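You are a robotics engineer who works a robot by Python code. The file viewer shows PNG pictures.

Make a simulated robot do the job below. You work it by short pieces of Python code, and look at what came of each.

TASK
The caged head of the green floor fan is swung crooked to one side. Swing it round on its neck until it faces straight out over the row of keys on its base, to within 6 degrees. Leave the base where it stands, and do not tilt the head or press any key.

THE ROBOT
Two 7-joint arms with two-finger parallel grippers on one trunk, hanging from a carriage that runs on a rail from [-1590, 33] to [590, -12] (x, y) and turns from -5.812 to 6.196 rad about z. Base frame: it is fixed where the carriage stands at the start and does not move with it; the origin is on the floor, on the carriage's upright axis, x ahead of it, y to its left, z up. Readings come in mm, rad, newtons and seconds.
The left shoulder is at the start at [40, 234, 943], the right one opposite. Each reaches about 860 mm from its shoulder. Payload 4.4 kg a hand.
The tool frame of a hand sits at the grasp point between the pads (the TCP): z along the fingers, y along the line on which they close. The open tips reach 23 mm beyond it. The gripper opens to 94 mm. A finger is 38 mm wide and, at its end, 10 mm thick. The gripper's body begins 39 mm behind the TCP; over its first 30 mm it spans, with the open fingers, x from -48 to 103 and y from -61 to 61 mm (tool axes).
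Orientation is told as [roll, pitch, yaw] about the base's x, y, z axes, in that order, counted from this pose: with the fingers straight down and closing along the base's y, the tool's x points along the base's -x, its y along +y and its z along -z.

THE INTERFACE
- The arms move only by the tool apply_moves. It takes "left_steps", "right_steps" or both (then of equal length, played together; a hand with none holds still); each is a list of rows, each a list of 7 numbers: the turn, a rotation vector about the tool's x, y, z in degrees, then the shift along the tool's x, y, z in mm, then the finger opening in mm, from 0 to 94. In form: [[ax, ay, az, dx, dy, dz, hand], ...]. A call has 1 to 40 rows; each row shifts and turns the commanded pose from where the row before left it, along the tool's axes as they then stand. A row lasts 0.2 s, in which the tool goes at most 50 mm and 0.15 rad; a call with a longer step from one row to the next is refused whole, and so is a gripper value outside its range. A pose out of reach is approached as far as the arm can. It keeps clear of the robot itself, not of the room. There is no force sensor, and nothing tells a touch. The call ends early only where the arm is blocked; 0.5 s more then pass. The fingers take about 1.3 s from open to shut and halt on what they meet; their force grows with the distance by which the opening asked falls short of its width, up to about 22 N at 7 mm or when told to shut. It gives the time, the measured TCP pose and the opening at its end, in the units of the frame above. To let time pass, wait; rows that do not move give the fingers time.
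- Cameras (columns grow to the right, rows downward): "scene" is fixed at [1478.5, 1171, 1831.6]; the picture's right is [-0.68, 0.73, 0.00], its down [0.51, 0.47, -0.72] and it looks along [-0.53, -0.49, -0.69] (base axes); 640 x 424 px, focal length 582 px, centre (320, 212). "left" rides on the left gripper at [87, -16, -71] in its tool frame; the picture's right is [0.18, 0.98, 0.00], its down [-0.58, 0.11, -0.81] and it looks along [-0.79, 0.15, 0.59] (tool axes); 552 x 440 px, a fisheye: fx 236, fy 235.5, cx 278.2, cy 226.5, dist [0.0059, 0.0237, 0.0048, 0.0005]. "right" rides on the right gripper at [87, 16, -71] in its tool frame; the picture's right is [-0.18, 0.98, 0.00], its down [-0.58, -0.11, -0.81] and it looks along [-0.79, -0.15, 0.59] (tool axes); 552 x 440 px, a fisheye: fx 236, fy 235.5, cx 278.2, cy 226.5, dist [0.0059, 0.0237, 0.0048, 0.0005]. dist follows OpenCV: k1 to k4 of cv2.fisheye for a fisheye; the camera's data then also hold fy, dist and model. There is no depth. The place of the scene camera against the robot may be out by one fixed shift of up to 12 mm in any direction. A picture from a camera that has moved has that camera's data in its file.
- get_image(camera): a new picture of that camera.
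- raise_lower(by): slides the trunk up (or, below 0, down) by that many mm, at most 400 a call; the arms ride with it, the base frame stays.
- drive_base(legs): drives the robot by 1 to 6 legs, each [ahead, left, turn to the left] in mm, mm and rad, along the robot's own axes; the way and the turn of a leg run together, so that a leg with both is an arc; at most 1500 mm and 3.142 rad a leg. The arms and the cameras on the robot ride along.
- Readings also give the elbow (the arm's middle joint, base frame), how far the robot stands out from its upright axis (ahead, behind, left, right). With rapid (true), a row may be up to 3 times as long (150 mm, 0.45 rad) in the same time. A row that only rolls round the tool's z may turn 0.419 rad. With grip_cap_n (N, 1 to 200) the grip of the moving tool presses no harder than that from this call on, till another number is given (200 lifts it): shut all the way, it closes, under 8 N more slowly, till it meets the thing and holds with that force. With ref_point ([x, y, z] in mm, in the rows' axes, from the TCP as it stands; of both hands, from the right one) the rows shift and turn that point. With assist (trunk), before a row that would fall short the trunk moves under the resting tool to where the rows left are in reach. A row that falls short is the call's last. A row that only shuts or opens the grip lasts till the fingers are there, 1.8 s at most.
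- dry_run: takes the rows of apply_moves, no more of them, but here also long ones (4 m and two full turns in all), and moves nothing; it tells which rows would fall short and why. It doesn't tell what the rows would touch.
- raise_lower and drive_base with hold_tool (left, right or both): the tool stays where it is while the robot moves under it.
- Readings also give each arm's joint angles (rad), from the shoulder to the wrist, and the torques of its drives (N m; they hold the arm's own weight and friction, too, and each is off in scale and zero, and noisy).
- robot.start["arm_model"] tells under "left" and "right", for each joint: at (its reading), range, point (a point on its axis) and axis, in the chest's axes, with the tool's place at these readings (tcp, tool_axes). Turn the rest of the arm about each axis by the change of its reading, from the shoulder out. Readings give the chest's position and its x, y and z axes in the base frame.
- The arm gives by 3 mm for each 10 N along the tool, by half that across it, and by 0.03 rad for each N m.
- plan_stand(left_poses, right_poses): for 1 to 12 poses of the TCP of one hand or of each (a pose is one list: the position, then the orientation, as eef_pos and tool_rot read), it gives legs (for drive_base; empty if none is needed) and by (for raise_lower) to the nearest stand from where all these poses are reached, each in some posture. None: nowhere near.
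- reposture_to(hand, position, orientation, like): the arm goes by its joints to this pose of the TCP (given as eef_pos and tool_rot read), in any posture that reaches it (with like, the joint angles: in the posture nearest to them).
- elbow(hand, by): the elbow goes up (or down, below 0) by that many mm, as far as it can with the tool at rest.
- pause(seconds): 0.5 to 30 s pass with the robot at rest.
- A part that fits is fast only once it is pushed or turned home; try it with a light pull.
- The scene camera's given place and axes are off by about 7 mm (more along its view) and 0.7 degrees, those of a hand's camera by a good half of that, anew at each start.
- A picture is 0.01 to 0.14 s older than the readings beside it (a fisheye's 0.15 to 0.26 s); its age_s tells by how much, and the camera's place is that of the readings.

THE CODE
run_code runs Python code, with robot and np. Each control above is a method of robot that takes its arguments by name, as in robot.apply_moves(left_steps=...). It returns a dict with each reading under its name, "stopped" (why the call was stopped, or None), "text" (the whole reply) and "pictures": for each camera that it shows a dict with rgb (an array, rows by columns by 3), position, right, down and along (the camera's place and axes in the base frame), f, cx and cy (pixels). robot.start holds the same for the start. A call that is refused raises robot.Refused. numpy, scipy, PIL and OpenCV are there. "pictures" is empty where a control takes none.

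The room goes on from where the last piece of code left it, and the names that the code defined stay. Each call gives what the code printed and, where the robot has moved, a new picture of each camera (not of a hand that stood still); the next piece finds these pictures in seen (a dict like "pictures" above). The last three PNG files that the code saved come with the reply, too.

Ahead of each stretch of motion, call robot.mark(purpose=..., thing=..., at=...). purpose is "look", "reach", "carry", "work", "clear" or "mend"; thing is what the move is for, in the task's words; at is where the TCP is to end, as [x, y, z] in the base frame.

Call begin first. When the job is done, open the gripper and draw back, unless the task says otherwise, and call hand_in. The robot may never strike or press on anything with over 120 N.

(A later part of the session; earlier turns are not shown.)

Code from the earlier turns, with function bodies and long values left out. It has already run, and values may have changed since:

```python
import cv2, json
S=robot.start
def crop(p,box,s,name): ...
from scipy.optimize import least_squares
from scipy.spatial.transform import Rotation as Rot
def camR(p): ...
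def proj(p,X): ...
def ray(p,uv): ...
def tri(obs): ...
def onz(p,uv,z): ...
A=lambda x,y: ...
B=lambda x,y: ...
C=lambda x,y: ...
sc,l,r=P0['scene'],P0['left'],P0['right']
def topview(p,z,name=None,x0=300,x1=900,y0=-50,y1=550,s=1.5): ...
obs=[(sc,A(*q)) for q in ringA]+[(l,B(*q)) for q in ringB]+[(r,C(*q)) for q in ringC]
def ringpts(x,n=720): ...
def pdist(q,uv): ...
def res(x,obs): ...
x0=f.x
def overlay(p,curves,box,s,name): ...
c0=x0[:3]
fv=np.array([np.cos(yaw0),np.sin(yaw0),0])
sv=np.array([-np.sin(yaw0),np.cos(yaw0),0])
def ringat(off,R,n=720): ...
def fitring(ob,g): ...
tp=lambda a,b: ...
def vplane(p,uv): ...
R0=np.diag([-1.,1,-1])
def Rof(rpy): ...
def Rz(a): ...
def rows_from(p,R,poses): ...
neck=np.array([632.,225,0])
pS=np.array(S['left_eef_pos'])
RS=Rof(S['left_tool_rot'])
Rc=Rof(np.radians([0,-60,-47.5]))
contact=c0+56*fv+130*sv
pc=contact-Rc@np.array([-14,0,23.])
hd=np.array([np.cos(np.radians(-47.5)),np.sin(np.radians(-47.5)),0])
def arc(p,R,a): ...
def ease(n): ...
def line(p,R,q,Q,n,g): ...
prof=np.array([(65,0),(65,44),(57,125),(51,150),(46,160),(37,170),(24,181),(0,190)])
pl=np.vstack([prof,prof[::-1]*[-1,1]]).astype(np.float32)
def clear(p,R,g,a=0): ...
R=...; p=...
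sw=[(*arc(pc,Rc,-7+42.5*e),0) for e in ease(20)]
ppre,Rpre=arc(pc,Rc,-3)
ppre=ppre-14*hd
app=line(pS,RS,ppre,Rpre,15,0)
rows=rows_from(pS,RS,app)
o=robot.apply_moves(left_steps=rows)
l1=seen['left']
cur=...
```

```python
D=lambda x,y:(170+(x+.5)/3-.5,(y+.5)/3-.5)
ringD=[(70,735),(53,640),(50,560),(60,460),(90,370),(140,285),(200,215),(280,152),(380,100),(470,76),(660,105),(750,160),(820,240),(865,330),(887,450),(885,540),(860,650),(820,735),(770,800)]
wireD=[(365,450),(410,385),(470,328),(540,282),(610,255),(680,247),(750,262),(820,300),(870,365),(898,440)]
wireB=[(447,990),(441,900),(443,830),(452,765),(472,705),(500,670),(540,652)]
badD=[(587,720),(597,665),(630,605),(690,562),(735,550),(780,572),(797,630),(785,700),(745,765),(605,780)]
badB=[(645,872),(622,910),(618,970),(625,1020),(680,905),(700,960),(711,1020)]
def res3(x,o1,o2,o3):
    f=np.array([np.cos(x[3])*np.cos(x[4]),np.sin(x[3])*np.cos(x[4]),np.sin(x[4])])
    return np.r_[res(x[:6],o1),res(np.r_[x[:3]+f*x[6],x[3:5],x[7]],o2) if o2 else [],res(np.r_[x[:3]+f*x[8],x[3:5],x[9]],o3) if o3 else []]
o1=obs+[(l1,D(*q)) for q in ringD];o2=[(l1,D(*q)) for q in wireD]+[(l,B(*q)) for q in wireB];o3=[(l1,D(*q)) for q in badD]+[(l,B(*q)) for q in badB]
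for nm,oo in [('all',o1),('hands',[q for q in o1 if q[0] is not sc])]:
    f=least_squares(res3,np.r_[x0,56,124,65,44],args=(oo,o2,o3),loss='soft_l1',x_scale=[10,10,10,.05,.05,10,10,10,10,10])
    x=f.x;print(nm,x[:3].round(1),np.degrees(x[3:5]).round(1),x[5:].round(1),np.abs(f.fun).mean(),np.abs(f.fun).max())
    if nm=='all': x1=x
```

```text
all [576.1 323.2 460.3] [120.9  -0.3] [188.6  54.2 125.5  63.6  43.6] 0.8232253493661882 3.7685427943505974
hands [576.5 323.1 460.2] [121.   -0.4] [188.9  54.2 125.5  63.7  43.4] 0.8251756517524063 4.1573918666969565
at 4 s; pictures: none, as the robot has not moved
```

```python
neck=np.array([634.,227,0])
def pose_at(a):
    p,R=arc(pc,Rc,a)
    w=np.clip((1-a)/4,0,1)          # blend the stand-off out before the touch
    p3,R3=arc(pc,Rc,-3)
    return p+(ppre-p3)*w,R
sw1=[(*pose_at(-3+19*e),0) for e in ease(14)]
rows=rows_from(ppre,Rpre,sw1)
print(np.round(rows,1))
robot.mark(purpose='work',thing='caged head of the green floor fan',at=[float(v) for v in pose_at(35)[0]])
o=robot.apply_moves(left_steps=rows)
print(o['text'],sw1[-1][0])
r2=robot.get_image(camera='right')['pictures']['right'];sc2=o['pictures'].get('scene') or robot.get_image(camera='scene')['pictures']['scene']
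def headcur(a):
    x=x1.copy(); x[:3]=neck+Rz(a)@(x1[:3]-neck); x[3]+=np.radians(a)
    return [(ringpts(x[:6],200),(255,0,0))]
overlay(sc2,headcur(16),(240,180,400,380),5,'a.png');overlay(r2,headcur(16),(312,0,552,300),4,'c.png')
```

```text
[[-0.2  0.  -0.1 -0.6 -0.9  1.1  0. ]
 [-0.6  0.  -0.4 -1.8 -2.6  3.2  0. ]
 [-1.   0.  -0.6 -2.9 -4.2  5.1  0. ]
 [-1.3 -0.  -0.8 -3.9 -5.7  6.8  0. ]
 [-1.6  0.  -0.9 -2.3 -6.9  4.   0. ]
 [-1.7  0.  -1.  -1.8 -7.7  3.1  0. ]
 [-1.8 -0.  -1.1 -1.9 -8.1  3.3  0. ]
 [-1.8  0.  -1.1 -1.9 -8.1  3.3  0. ]
 [-1.7  0.  -1.  -1.8 -7.7  3.1  0. ]
 [-1.6  0.  -0.9 -1.6 -6.9  2.8  0. ]
 [-1.3 -0.  -0.8 -1.3 -5.7  2.3  0. ]
 [-1.  -0.  -0.6 -1.  -4.3  1.7  0. ]
 [-0.6  0.  -0.4 -0.6 -2.7  1.1  0. ]
 [-0.2 -0.  -0.1 -0.2 -0.9  0.4  0. ]]
time_s: 6.8
left_eef_pos: [393.1, 258.0, 439.0]
left_tool_rot: [-0.007, -1.045, -0.546]
left_grip_width: 0.2
left_joint angles: [-0.323, 0.281, 0.01, 1.773, 1.08, -0.621, -0.974]
left_joint torques: [3.65, 5.33, 2.75, 6.45, 0.3, 0.24, -0.11]
left_elbow: [-43.8, 336.3, 590.7]
right_eef_pos: [446.3, -38.6, 591.3]
right_tool_rot: [0.0, 0.0, 0.0]
right_grip_width: 94.1
right_joint angles: [0.567, 0.183, -0.824, 1.785, 0.583, -2.009, 0.963]
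right_joint torques: [17.06, -1.52, 3.0, 6.31, -0.02, 0.28, 0.12]
right_elbow: [260.0, -281.9, 639.4]
left joints allow a turn about the tool's z of: [5.061, -2.269]
trunk travel left (down, up): [-80.0, 690.0]
robot x, y, heading: [-3.3, 2.3, 0.0]
stands out: [501.0, 104.0, 399.0, 350.0]
chest position: [-0.3, 0.9, 942.6]
chest axes: [[1.0, 0.0, -0.0003], [0.0, 1.0, 0.0001], [0.0003, -0.0001, 1.0]] [395.23577828 258.69965239 439.37564435]
at 7 s; pictures: scene, left, a.png, c.png
```

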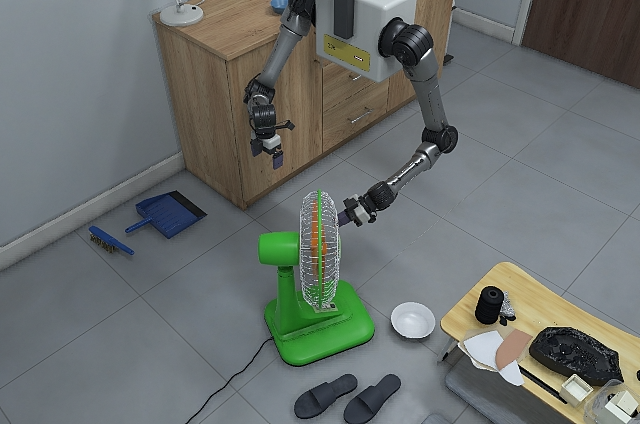

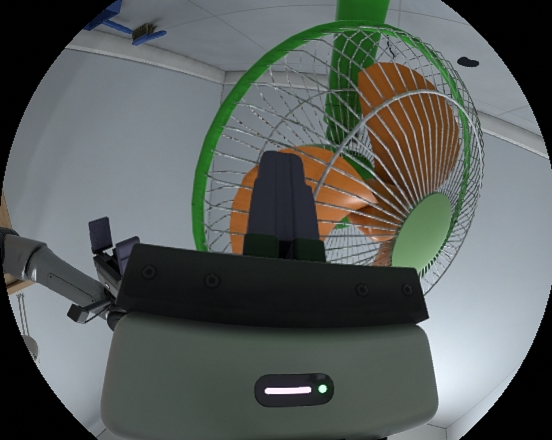

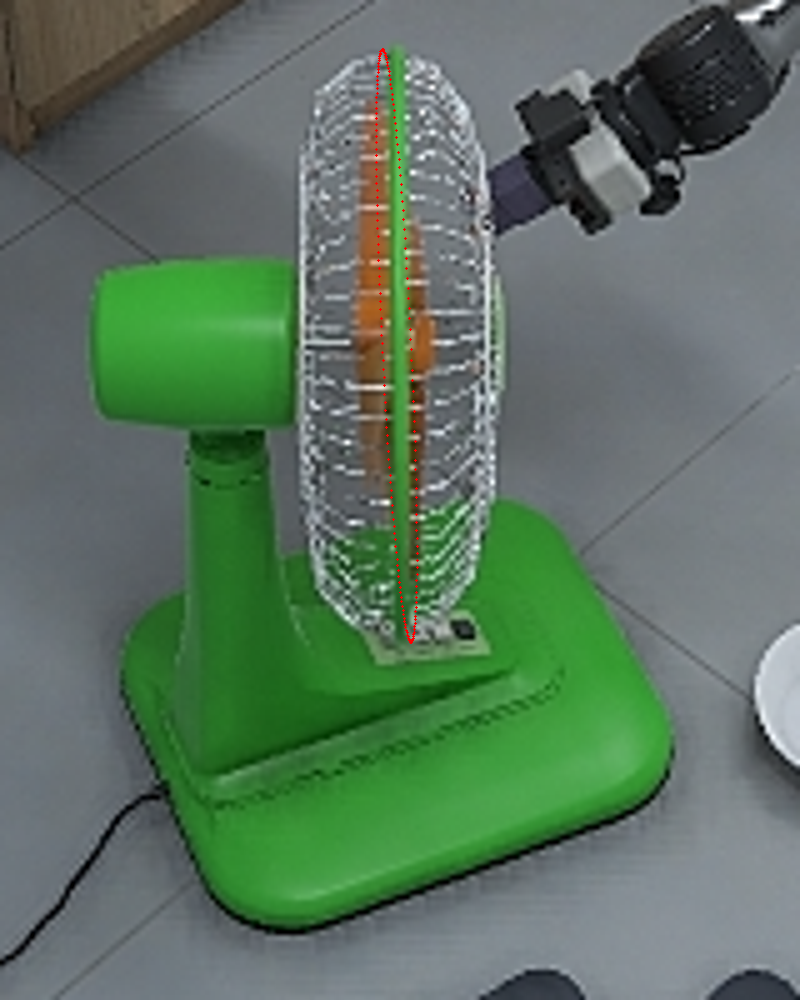

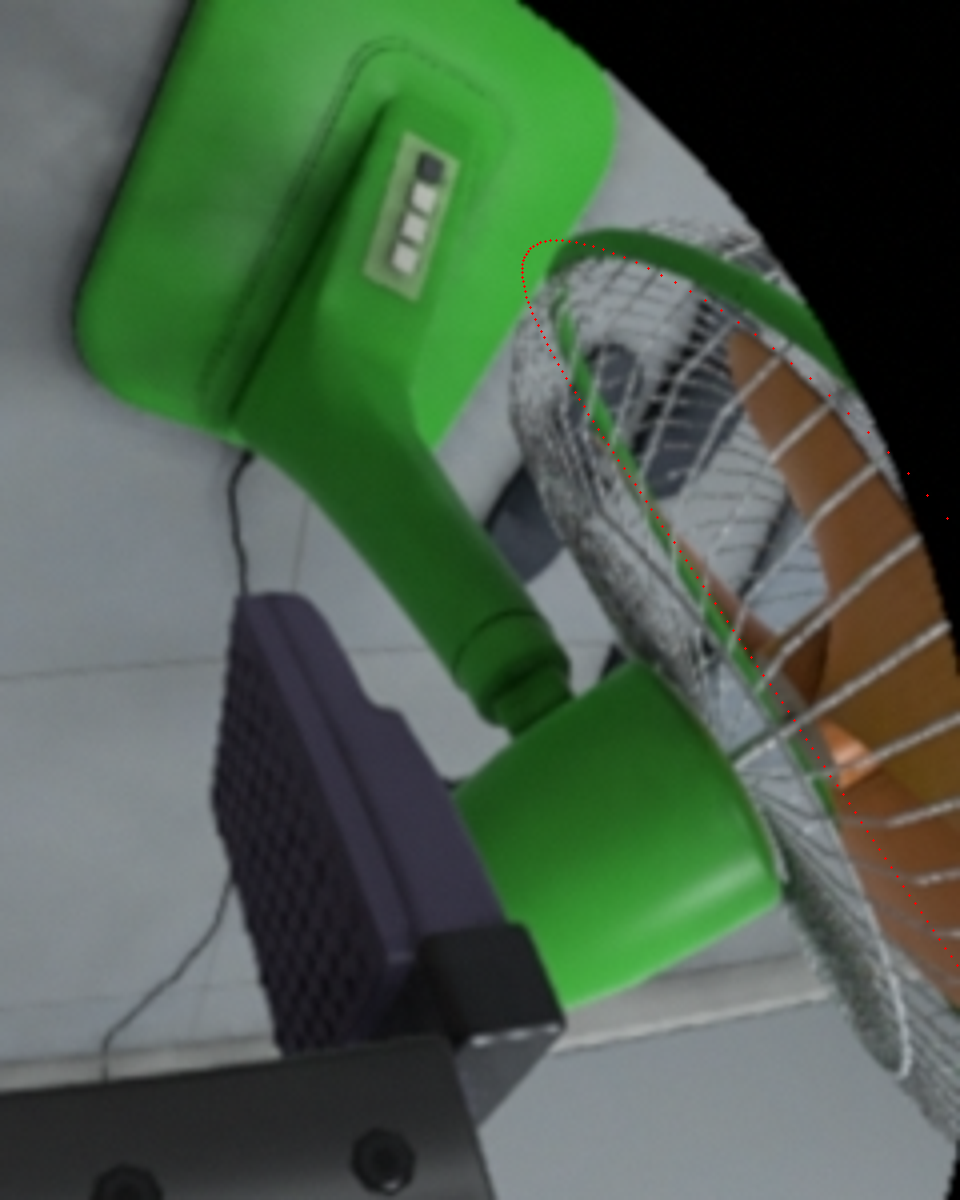

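```python
l2=o['pictures']['left'];o_mid=o
ob2=[(sc2,A(*q)) for q in [(397,52),(398,150),(399,300),(401,450),(403,560),(406,630)]]+[(r2,C(*q)) for q in [(560,262),(610,240),(680,256),(750,290),(820,350),(570,340),(605,420),(660,520),(720,630),(820,780)]]
def headx(a,t=0):
    x=x1.copy(); x[:3]=neck+Rz(a)@(x1[:3]-neck); x[3]+=np.radians(a); return x
f=least_squares(lambda a:res(headx(a[0])[:6],ob2),[12.],loss='soft_l1');print(f.x,f.fun.round(1))
a2=f.x[0]
f=least_squares(lambda y:res(np.r_[y,188.6],ob2),headx(12)[:5],loss='soft_l1',x_scale=[10,10,10,.05,.05]);print(f.x[:3],np.degrees(f.x[3:]),f.fun.round(1))
def curves(a):
    x=headx(a);f=np.array([np.cos(x[3]),np.sin(x[3]),0])
    return [(ringpts(x[:6],300),(255,0,0)),(ringpts(np.r_[x[:3]+f*x[6],x[3:5],x[7]],200),(0,255,255)),(ringpts(np.r_[x[:3]+f*x[8],x[3:5],x[9]],100),(0,0,255))]
overlay(l2,curves(a2),(170,0,500,300),3,'a.png')
x=headx(a2);ff=np.array([np.cos(x[3]),np.sin(x[3]),0]);ss=np.array([-ff[1],ff[0],0])
p=np.array(o['left_eef_pos']);R=Rof(o['left_tool_rot'])
for t in [(-14,-10,23),(-14,10,23),(14,-10,23),(14,10,23),(0,0,23)]:
    X=p+R@t-x[:3];print(t,(X@ff).round(1),(X@ss).round(1),X[2].round(1))
crop(sc2,(310,190,390,250),10,'b.png')
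```

```text
Traceback (most recent call last):
  File "code11", line 1, in <module>
    l2=o['pictures']['left'];o_mid=o
       ~~~~~~~~~~~~~^^^^^^^^
KeyError: 'left'
at 7 s; pictures: none, as the robot has not moved
```

```python
l2=seen['left'];o_mid=o
ob2=[(sc2,A(*q)) for q in [(397,52),(398,150),(399,300),(401,450),(403,560),(406,630)]]+[(r2,C(*q)) for q in [(560,262),(610,240),(680,256),(750,290),(820,350),(570,340),(605,420),(660,520),(720,630),(820,780)]]
def headx(a,t=0):
    x=x1.copy(); x[:3]=neck+Rz(a)@(x1[:3]-neck); x[3]+=np.radians(a); return x
f=least_squares(lambda a:res(headx(a[0])[:6],ob2),[12.],loss='soft_l1');print(f.x,f.fun.round(1))
a2=f.x[0]
f=least_squares(lambda y:res(np.r_[y,188.6],ob2),headx(12)[:5],loss='soft_l1',x_scale=[10,10,10,.05,.05]);print(f.x[:3],np.degrees(f.x[3:]),f.fun.round(1))
def curves(a):
    x=headx(a);f=np.array([np.cos(x[3]),np.sin(x[3]),0])
    return [(ringpts(x[:6],300),(255,0,0)),(ringpts(np.r_[x[:3]+f*x[6],x[3:5],x[7]],200),(0,255,255)),(ringpts(np.r_[x[:3]+f*x[8],x[3:5],x[9]],100),(0,0,255))]
overlay(l2,curves(a2),(170,0,500,300),3,'a.png')
x=headx(a2);ff=np.array([np.cos(x[3]),np.sin(x[3]),0]);ss=np.array([-ff[1],ff[0],0])
p=np.array(o['left_eef_pos']);R=Rof(o['left_tool_rot'])
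for t in [(-14,-10,23),(-14,10,23),(14,-10,23),(14,10,23),(0,0,23)]:
    X=p+R@t-x[:3];print(t,(X@ff).round(1),(X@ss).round(1),X[2].round(1))
crop(sc2,(310,190,390,250),10,'b.png')
```

```text
[13.00570363] [1.1 0.3 0.  0.2 0.5 1.2 3.8 0.7 0.8 1.6 0.4 3.6 2.7 2.1 0.5 1.8]
[556.25485842 311.32305621 464.10142307] [133.86791624   0.42160895] [0.7 0.3 0.1 0.2 0.2 0.3 0.2 0.2 0.3 0.7 1.6 0.4 0.1 0.1 1.3 0.7]
(-14, -10, 23) 48.6 154.7 -20.7
(-14, 10, 23) 53.6 135.3 -20.8
(14, -10, 23) 62.2 158.3 -44.9
(14, 10, 23) 67.2 138.9 -45.0
(0, 0, 23) 57.9 146.8 -32.9
at 7 s; pictures: a.png, b.png
```

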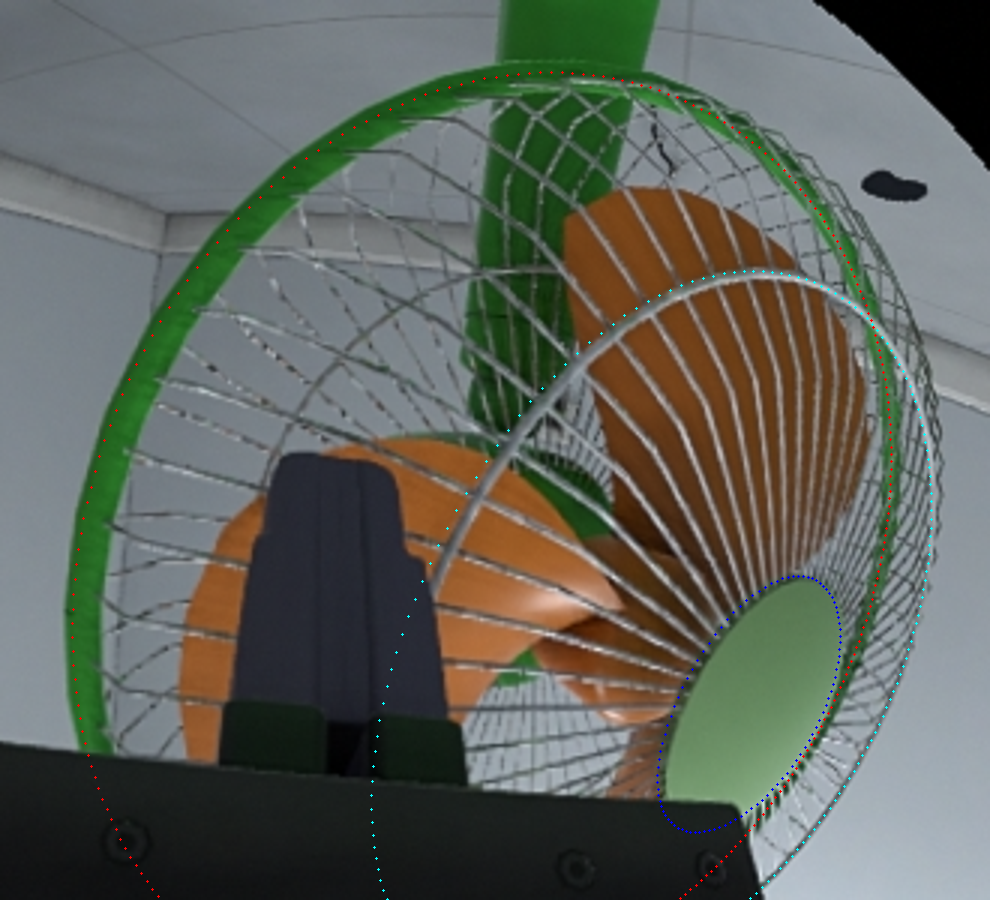

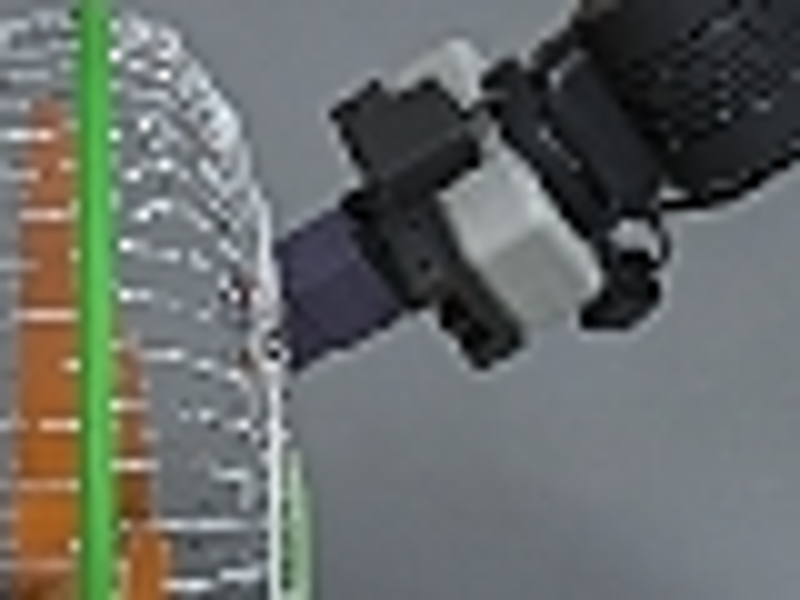

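```python
aE=38.4
sw2=[(*pose_at(16+(aE-16)*e),0) for e in ease(14)]
rows=rows_from(*pose_at(16),sw2)
robot.mark(purpose='work',thing='caged head of the green floor fan',at=[float(v) for v in pose_at(aE)[0]])
o=robot.apply_moves(left_steps=rows)
print(o['text'],sw2[-1][0])
r3=robot.get_image(camera='right')['pictures']['right'];sc3=robot.get_image(camera='scene')['pictures']['scene'];l3=robot.get_image(camera='left')['pictures']['left']
overlay(sc3,curves(35.3)[:1],(240,180,400,380),5,'a.png');overlay(r3,curves(35.3)[:1],(312,0,552,300),4,'c.png');overlay(l3,curves(35.3),(170,0,500,300),3,'b.png')
```

```text
time_s: 10.8
left_eef_pos: [398.2, 164.8, 438.9]
left_tool_rot: [-0.001, -1.041, -0.159]
left_grip_width: 0.2
left_joint angles: [-0.354, -0.089, -0.052, 1.827, 0.159, -0.452, -0.304]
left_joint torques: [2.74, -2.77, -2.88, 6.52, -0.05, 0.48, -0.1]
left_elbow: [-61.1, 194.8, 580.9]
right_eef_pos: [446.5, -39.2, 591.3]
right_tool_rot: [0.0, 0.0, 0.0]
right_grip_width: 94.1
right_joint angles: [0.567, 0.183, -0.824, 1.785, 0.581, -2.007, 0.963]
right_joint torques: [16.97, -1.65, 3.26, 6.4, 0.02, 0.29, 0.15]
right_elbow: [260.0, -281.9, 639.4]
left joints allow a turn about the tool's z of: [5.411, -0.349]
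trunk travel left (down, up): [-80.0, 690.0]
robot x, y, heading: [-3.3, 2.3, 0.0]
stands out: [501.0, 118.0, 296.0, 351.0]
chest position: [-0.2, 0.5, 943.1]
chest axes: [[1.0, 0.0, -0.0002], [0.0, 1.0, -0.0002], [0.0002, 0.0002, 1.0]] [401.17168737 165.32181605 439.37564435]
at 11 s; pictures: scene, left, a.png, c.png, b.png
```

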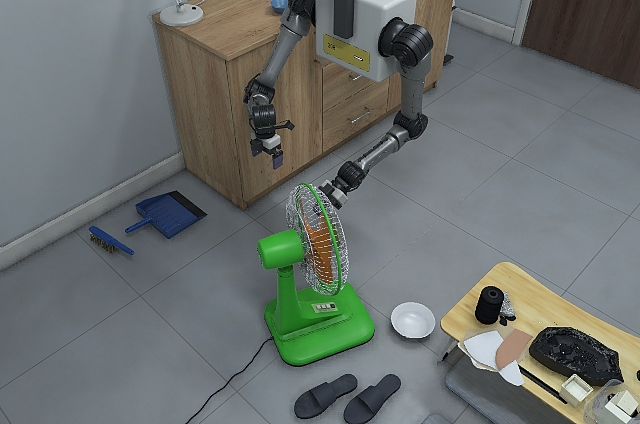

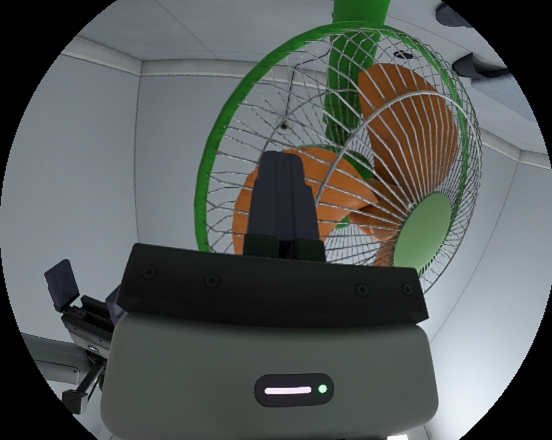

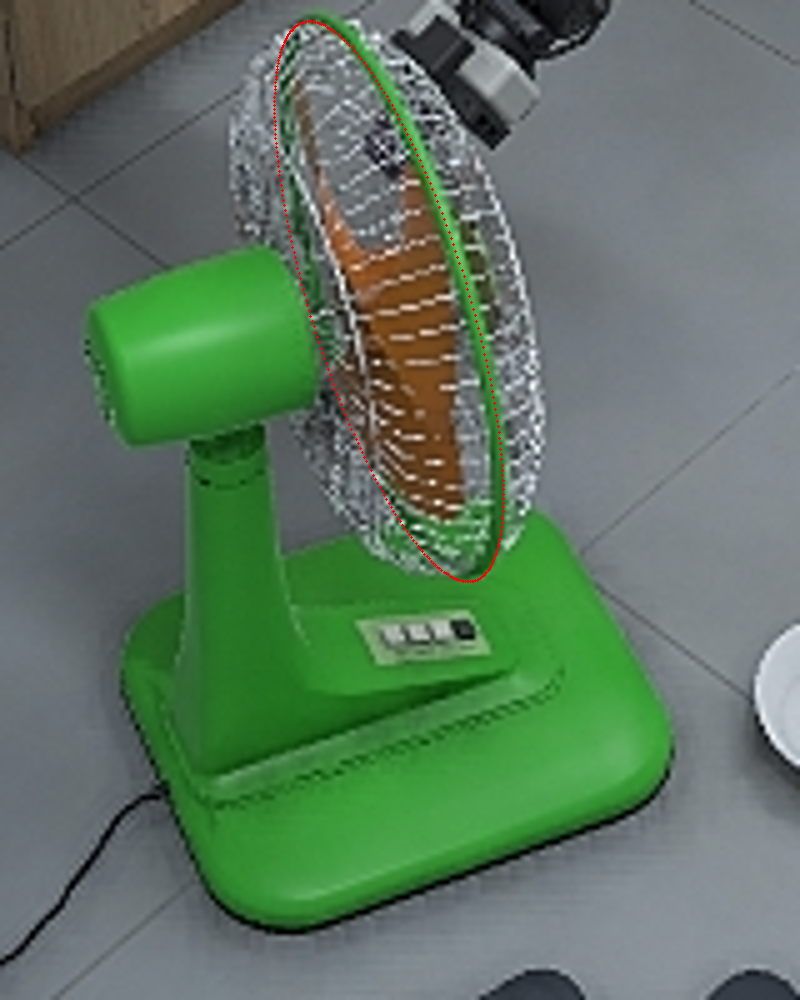

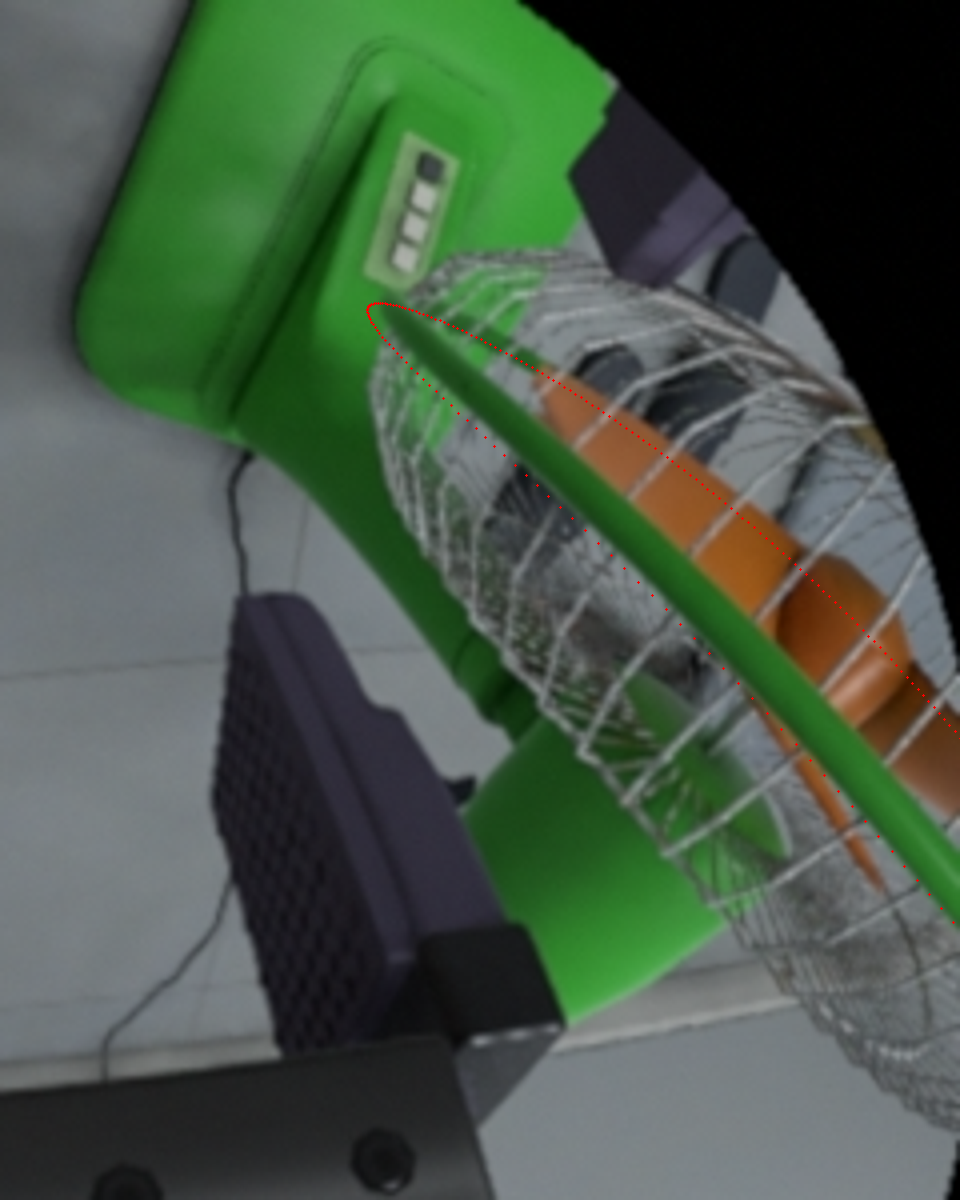

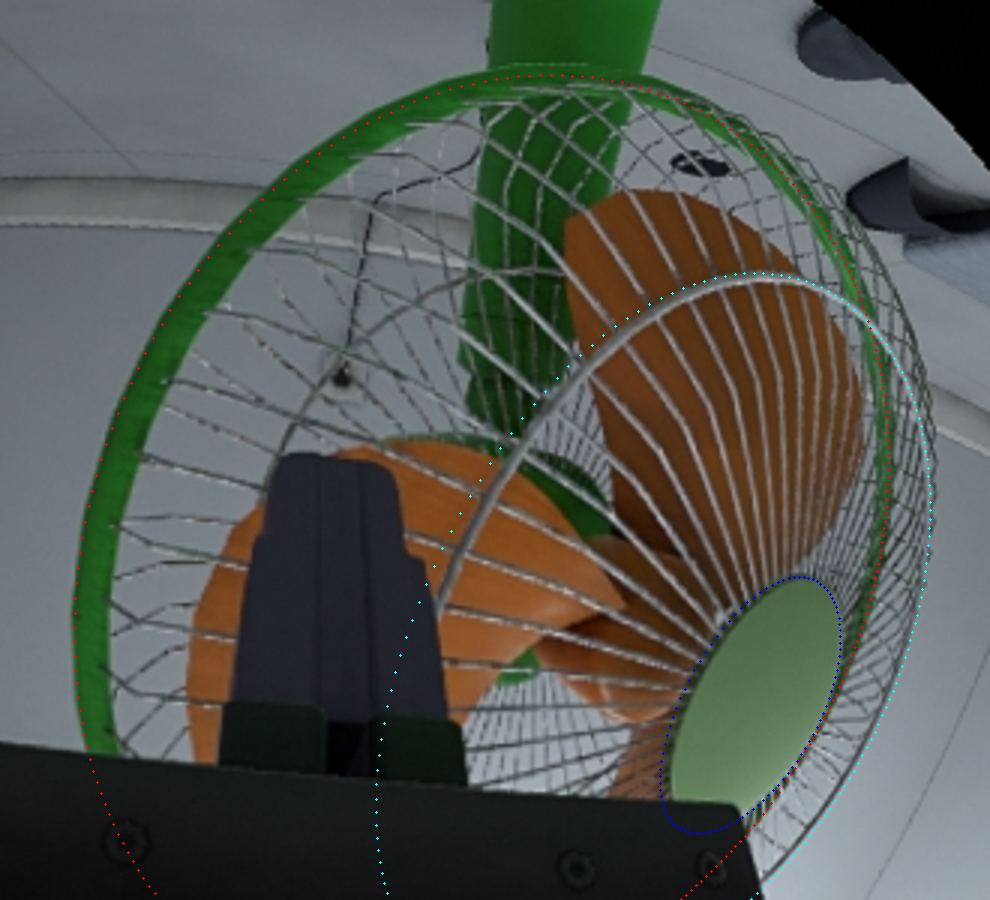

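```python
ob3=[(sc3,A(*q)) for q in [(318,16),(350,37),(390,100),(430,185),(460,275),(483,360),(496,440),(497,520),(486,565),(285,85),(290,170),(305,260)]]+[(r3,C(*q)) for q in [(392,320),(460,378),(560,465),(680,580),(800,712),(940,870),(480,335),(520,355)]]+[(l3,D(*q)) for q in [(100,740),(93,620),(110,480),(155,360),(220,260),(300,182),(400,115),(500,80),(680,95),(790,175),(850,285),(882,420)]]
f=least_squares(lambda y:res(np.r_[y,187],ob3),headx(35)[:5],loss='soft_l1',x_scale=[10,10,10,.05,.05]);print('head',f.x[:3],np.degrees(f.x[3:]),f.fun.round(1))
# base heading: straight edges on the floor, from the green mask
def edgeang(p,z,a,b):
    im=topview(p,z).astype(float); gch=cv2.GaussianBlur(im[...,1]-(im[...,0]+im[...,2])/2,(0,0),1.5)
    a=np.array(a,float);b=np.array(b,float);d=(b-a)/np.linalg.norm(b-a);n=np.array([-d[1],d[0]]);pts=[]
    for t in np.linspace(0,1,30):
        q=a+(b-a)*t; u=np.arange(-18,18.1,.5); Q=(q+u[:,None]*n).astype(np.float32)
        v=cv2.remap(gch.astype(np.float32),Q[None,:,0].copy(),Q[None,:,1].copy(),cv2.INTER_LINEAR)[0]
        pts.append(Q[np.argmax(np.abs(np.gradient(v)))])
    pts=np.array(pts);w=np.linalg.svd(pts-pts.mean(0))[2][0]
    return round(np.degrees(np.arctan2(-w[0],-w[1]))%180,1)
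print('scene side',edgeang(sc3,10,(270,325),(142,610)),'scene back',edgeang(sc3,10,(420,268),(640,362))+90)
print('left cam',edgeang(l,10,(280,300),(140,605)),edgeang(l,10,(695,505),(565,795)),edgeang(l,10,(185,765),(410,862))+90)
print('right cam',edgeang(r3,10,(690,515),(580,755)))
print('keys',tri([(sc3,A(463,628)),(r3,C(431,166))]),tri([(sc3,A(395,634)),(r3,C(404,257))]))
```

```text
head [530.90347866 274.27519921 458.68228274] [154.80218727  -0.23623876] [2.  1.2 0.3 0.4 0.2 0.4 0.4 0.  0.4 0.  0.4 0.3 0.8 0.3 0.6 0.3 0.9 0.5
 0.4 0.3 0.4 1.2 0.4 0.9 0.4 0.9 0.6 0.1 1.3 0.9 1.3 0.6]
scene side 155.8 scene back 155.3
left cam 155.6 155.5 155.5
right cam 155.4
keys (array([472.1, 296.7,  80.2]), [array([-0.2,  0.1]), array([ 0.2, -0.3])]) (array([524. , 273.9, 102.3]), [array([-0.6,  0.1]), array([ 0.6, -0.6])])
at 11 s; pictures: none, as the robot has not moved
```

```python
pE,RE=pose_at(aE)
pB=pE-RE[:,2]*100
back=line(pE,RE,pB,RE,10,94)
back=[(p,R,0 if i<2 else 94) for i,(p,R,g) in enumerate(back)]
rows=rows_from(pE,RE,back)
d=robot.dry_run(left_steps=rows)['text'];print(d)
if 'every row' in d:
    robot.mark(purpose='clear',thing='caged head of the green floor fan',at=[float(v) for v in pB])
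    o=robot.apply_moves(left_steps=rows);print(o['text'])
    r4=robot.get_image(camera='right')['pictures']['right'];sc4=robot.get_image(camera='scene')['pictures']['scene'];l4=robot.get_image(camera='left')['pictures']['left']
    overlay(sc4,curves(34.2)[:1],(240,180,400,380),5,'a.png');overlay(r4,curves(34.2)[:1],(312,0,552,300),4,'c.png');overlay(l4,curves(34.2),(170,0,500,300),3,'b.png')
```

```text
every row is in reach
time_s: 13.1
left_eef_pos: [312.9, 179.2, 488.7]
left_tool_rot: [0.004, -1.051, -0.161]
left_grip_width: 93.9
left_joint angles: [-0.609, -0.061, -0.059, 2.124, 0.178, -0.485, -0.305]
left_joint torques: [-1.5, -1.93, -2.04, 6.91, -0.04, 0.47, -0.1]
left_elbow: [-148.5, 209.3, 618.2]
right_eef_pos: [446.7, -38.8, 591.4]
right_tool_rot: [0.0, 0.0, 0.0]
right_grip_width: 94.1
right_joint angles: [0.567, 0.183, -0.824, 1.785, 0.581, -2.007, 0.963]
right_joint torques: [17.34, -1.49, 3.06, 6.53, -0.06, 0.31, 0.17]
right_elbow: [260.0, -281.9, 639.4]
left joints allow a turn about the tool's z of: [5.236, -0.349]
trunk travel left (down, up): [-80.0, 690.0]
robot x, y, heading: [-3.3, 2.3, 0.0]
stands out: [501.0, 212.0, 295.0, 350.0]
chest position: [-0.1, 0.7, 943.0]
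chest axes: [[1.0, 0.0, -0.0001], [0.0, 1.0, 0.0], [0.0001, 0.0, 1.0]]
at 13 s; pictures: scene, left, a.png, c.png, b.png
```

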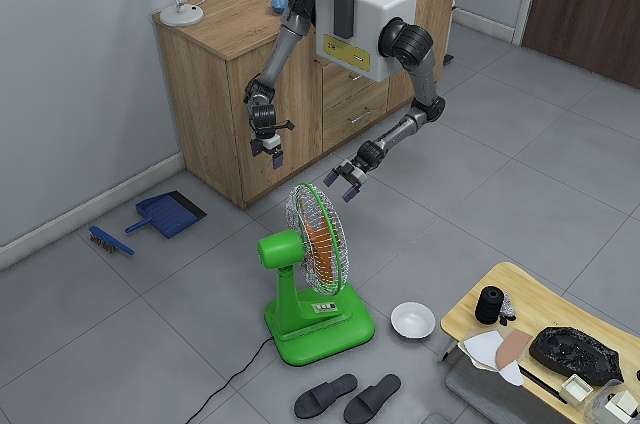

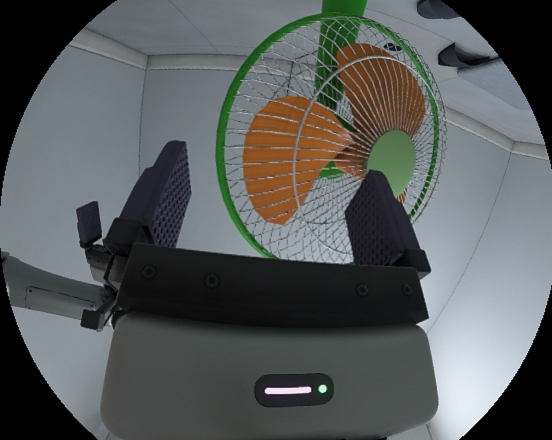

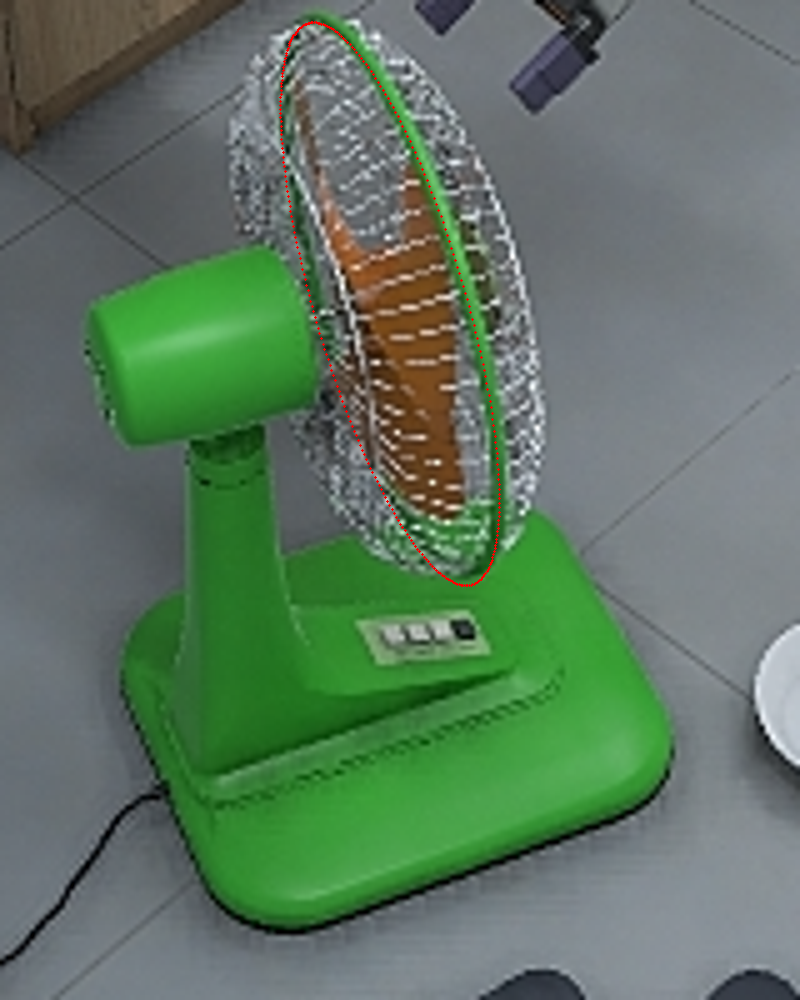

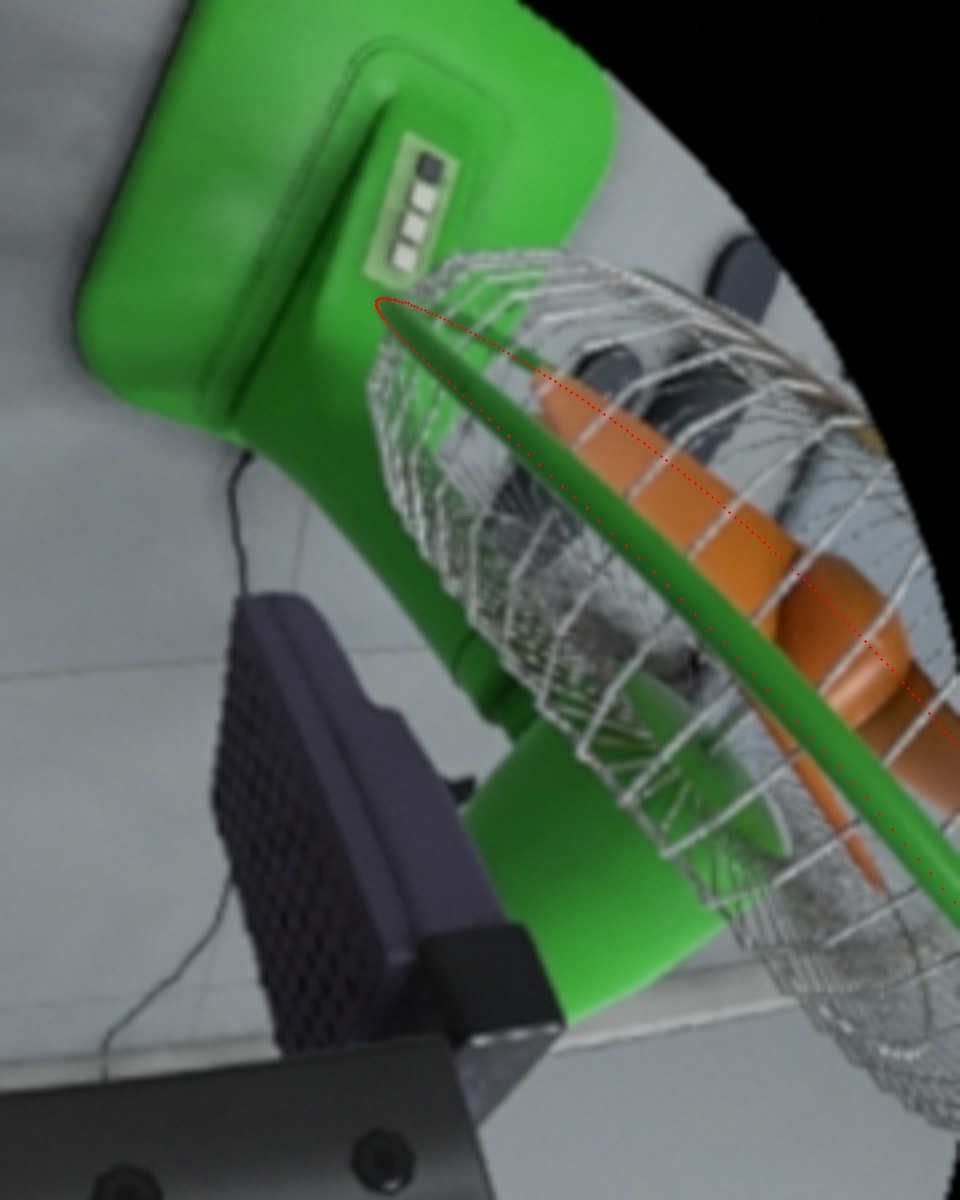

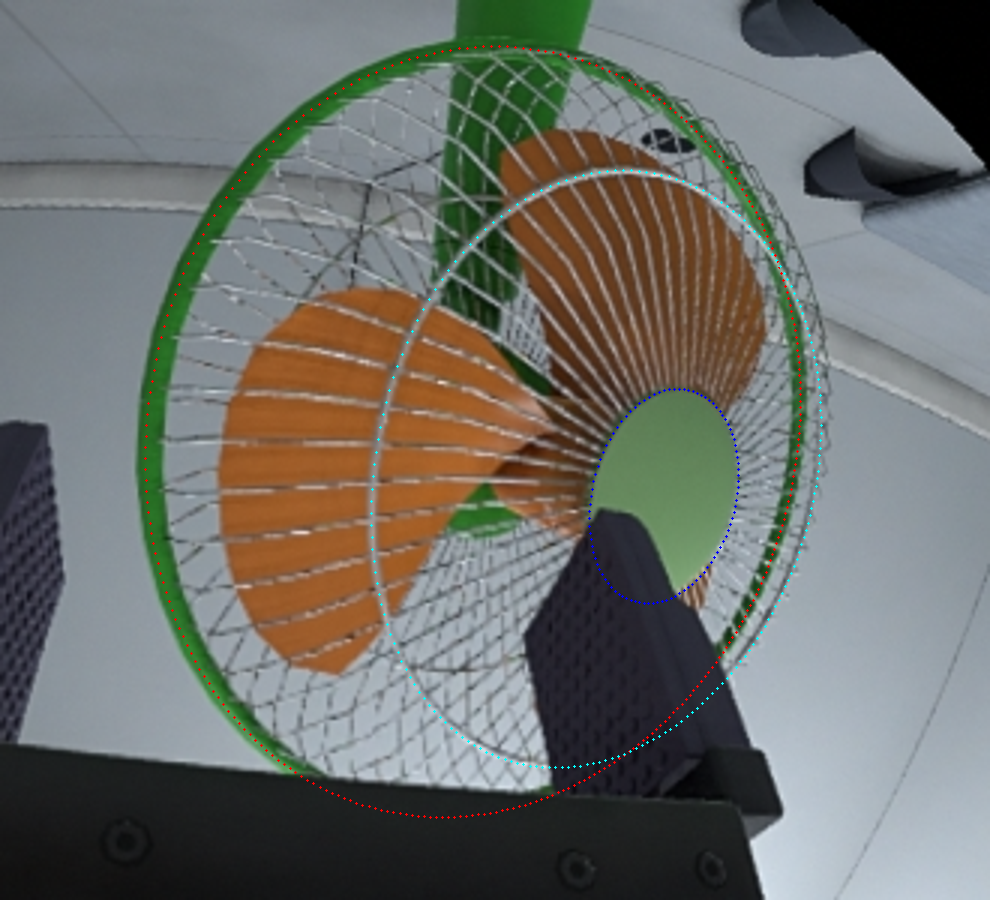

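Request:
hand_in()

```text
Handed in.
```

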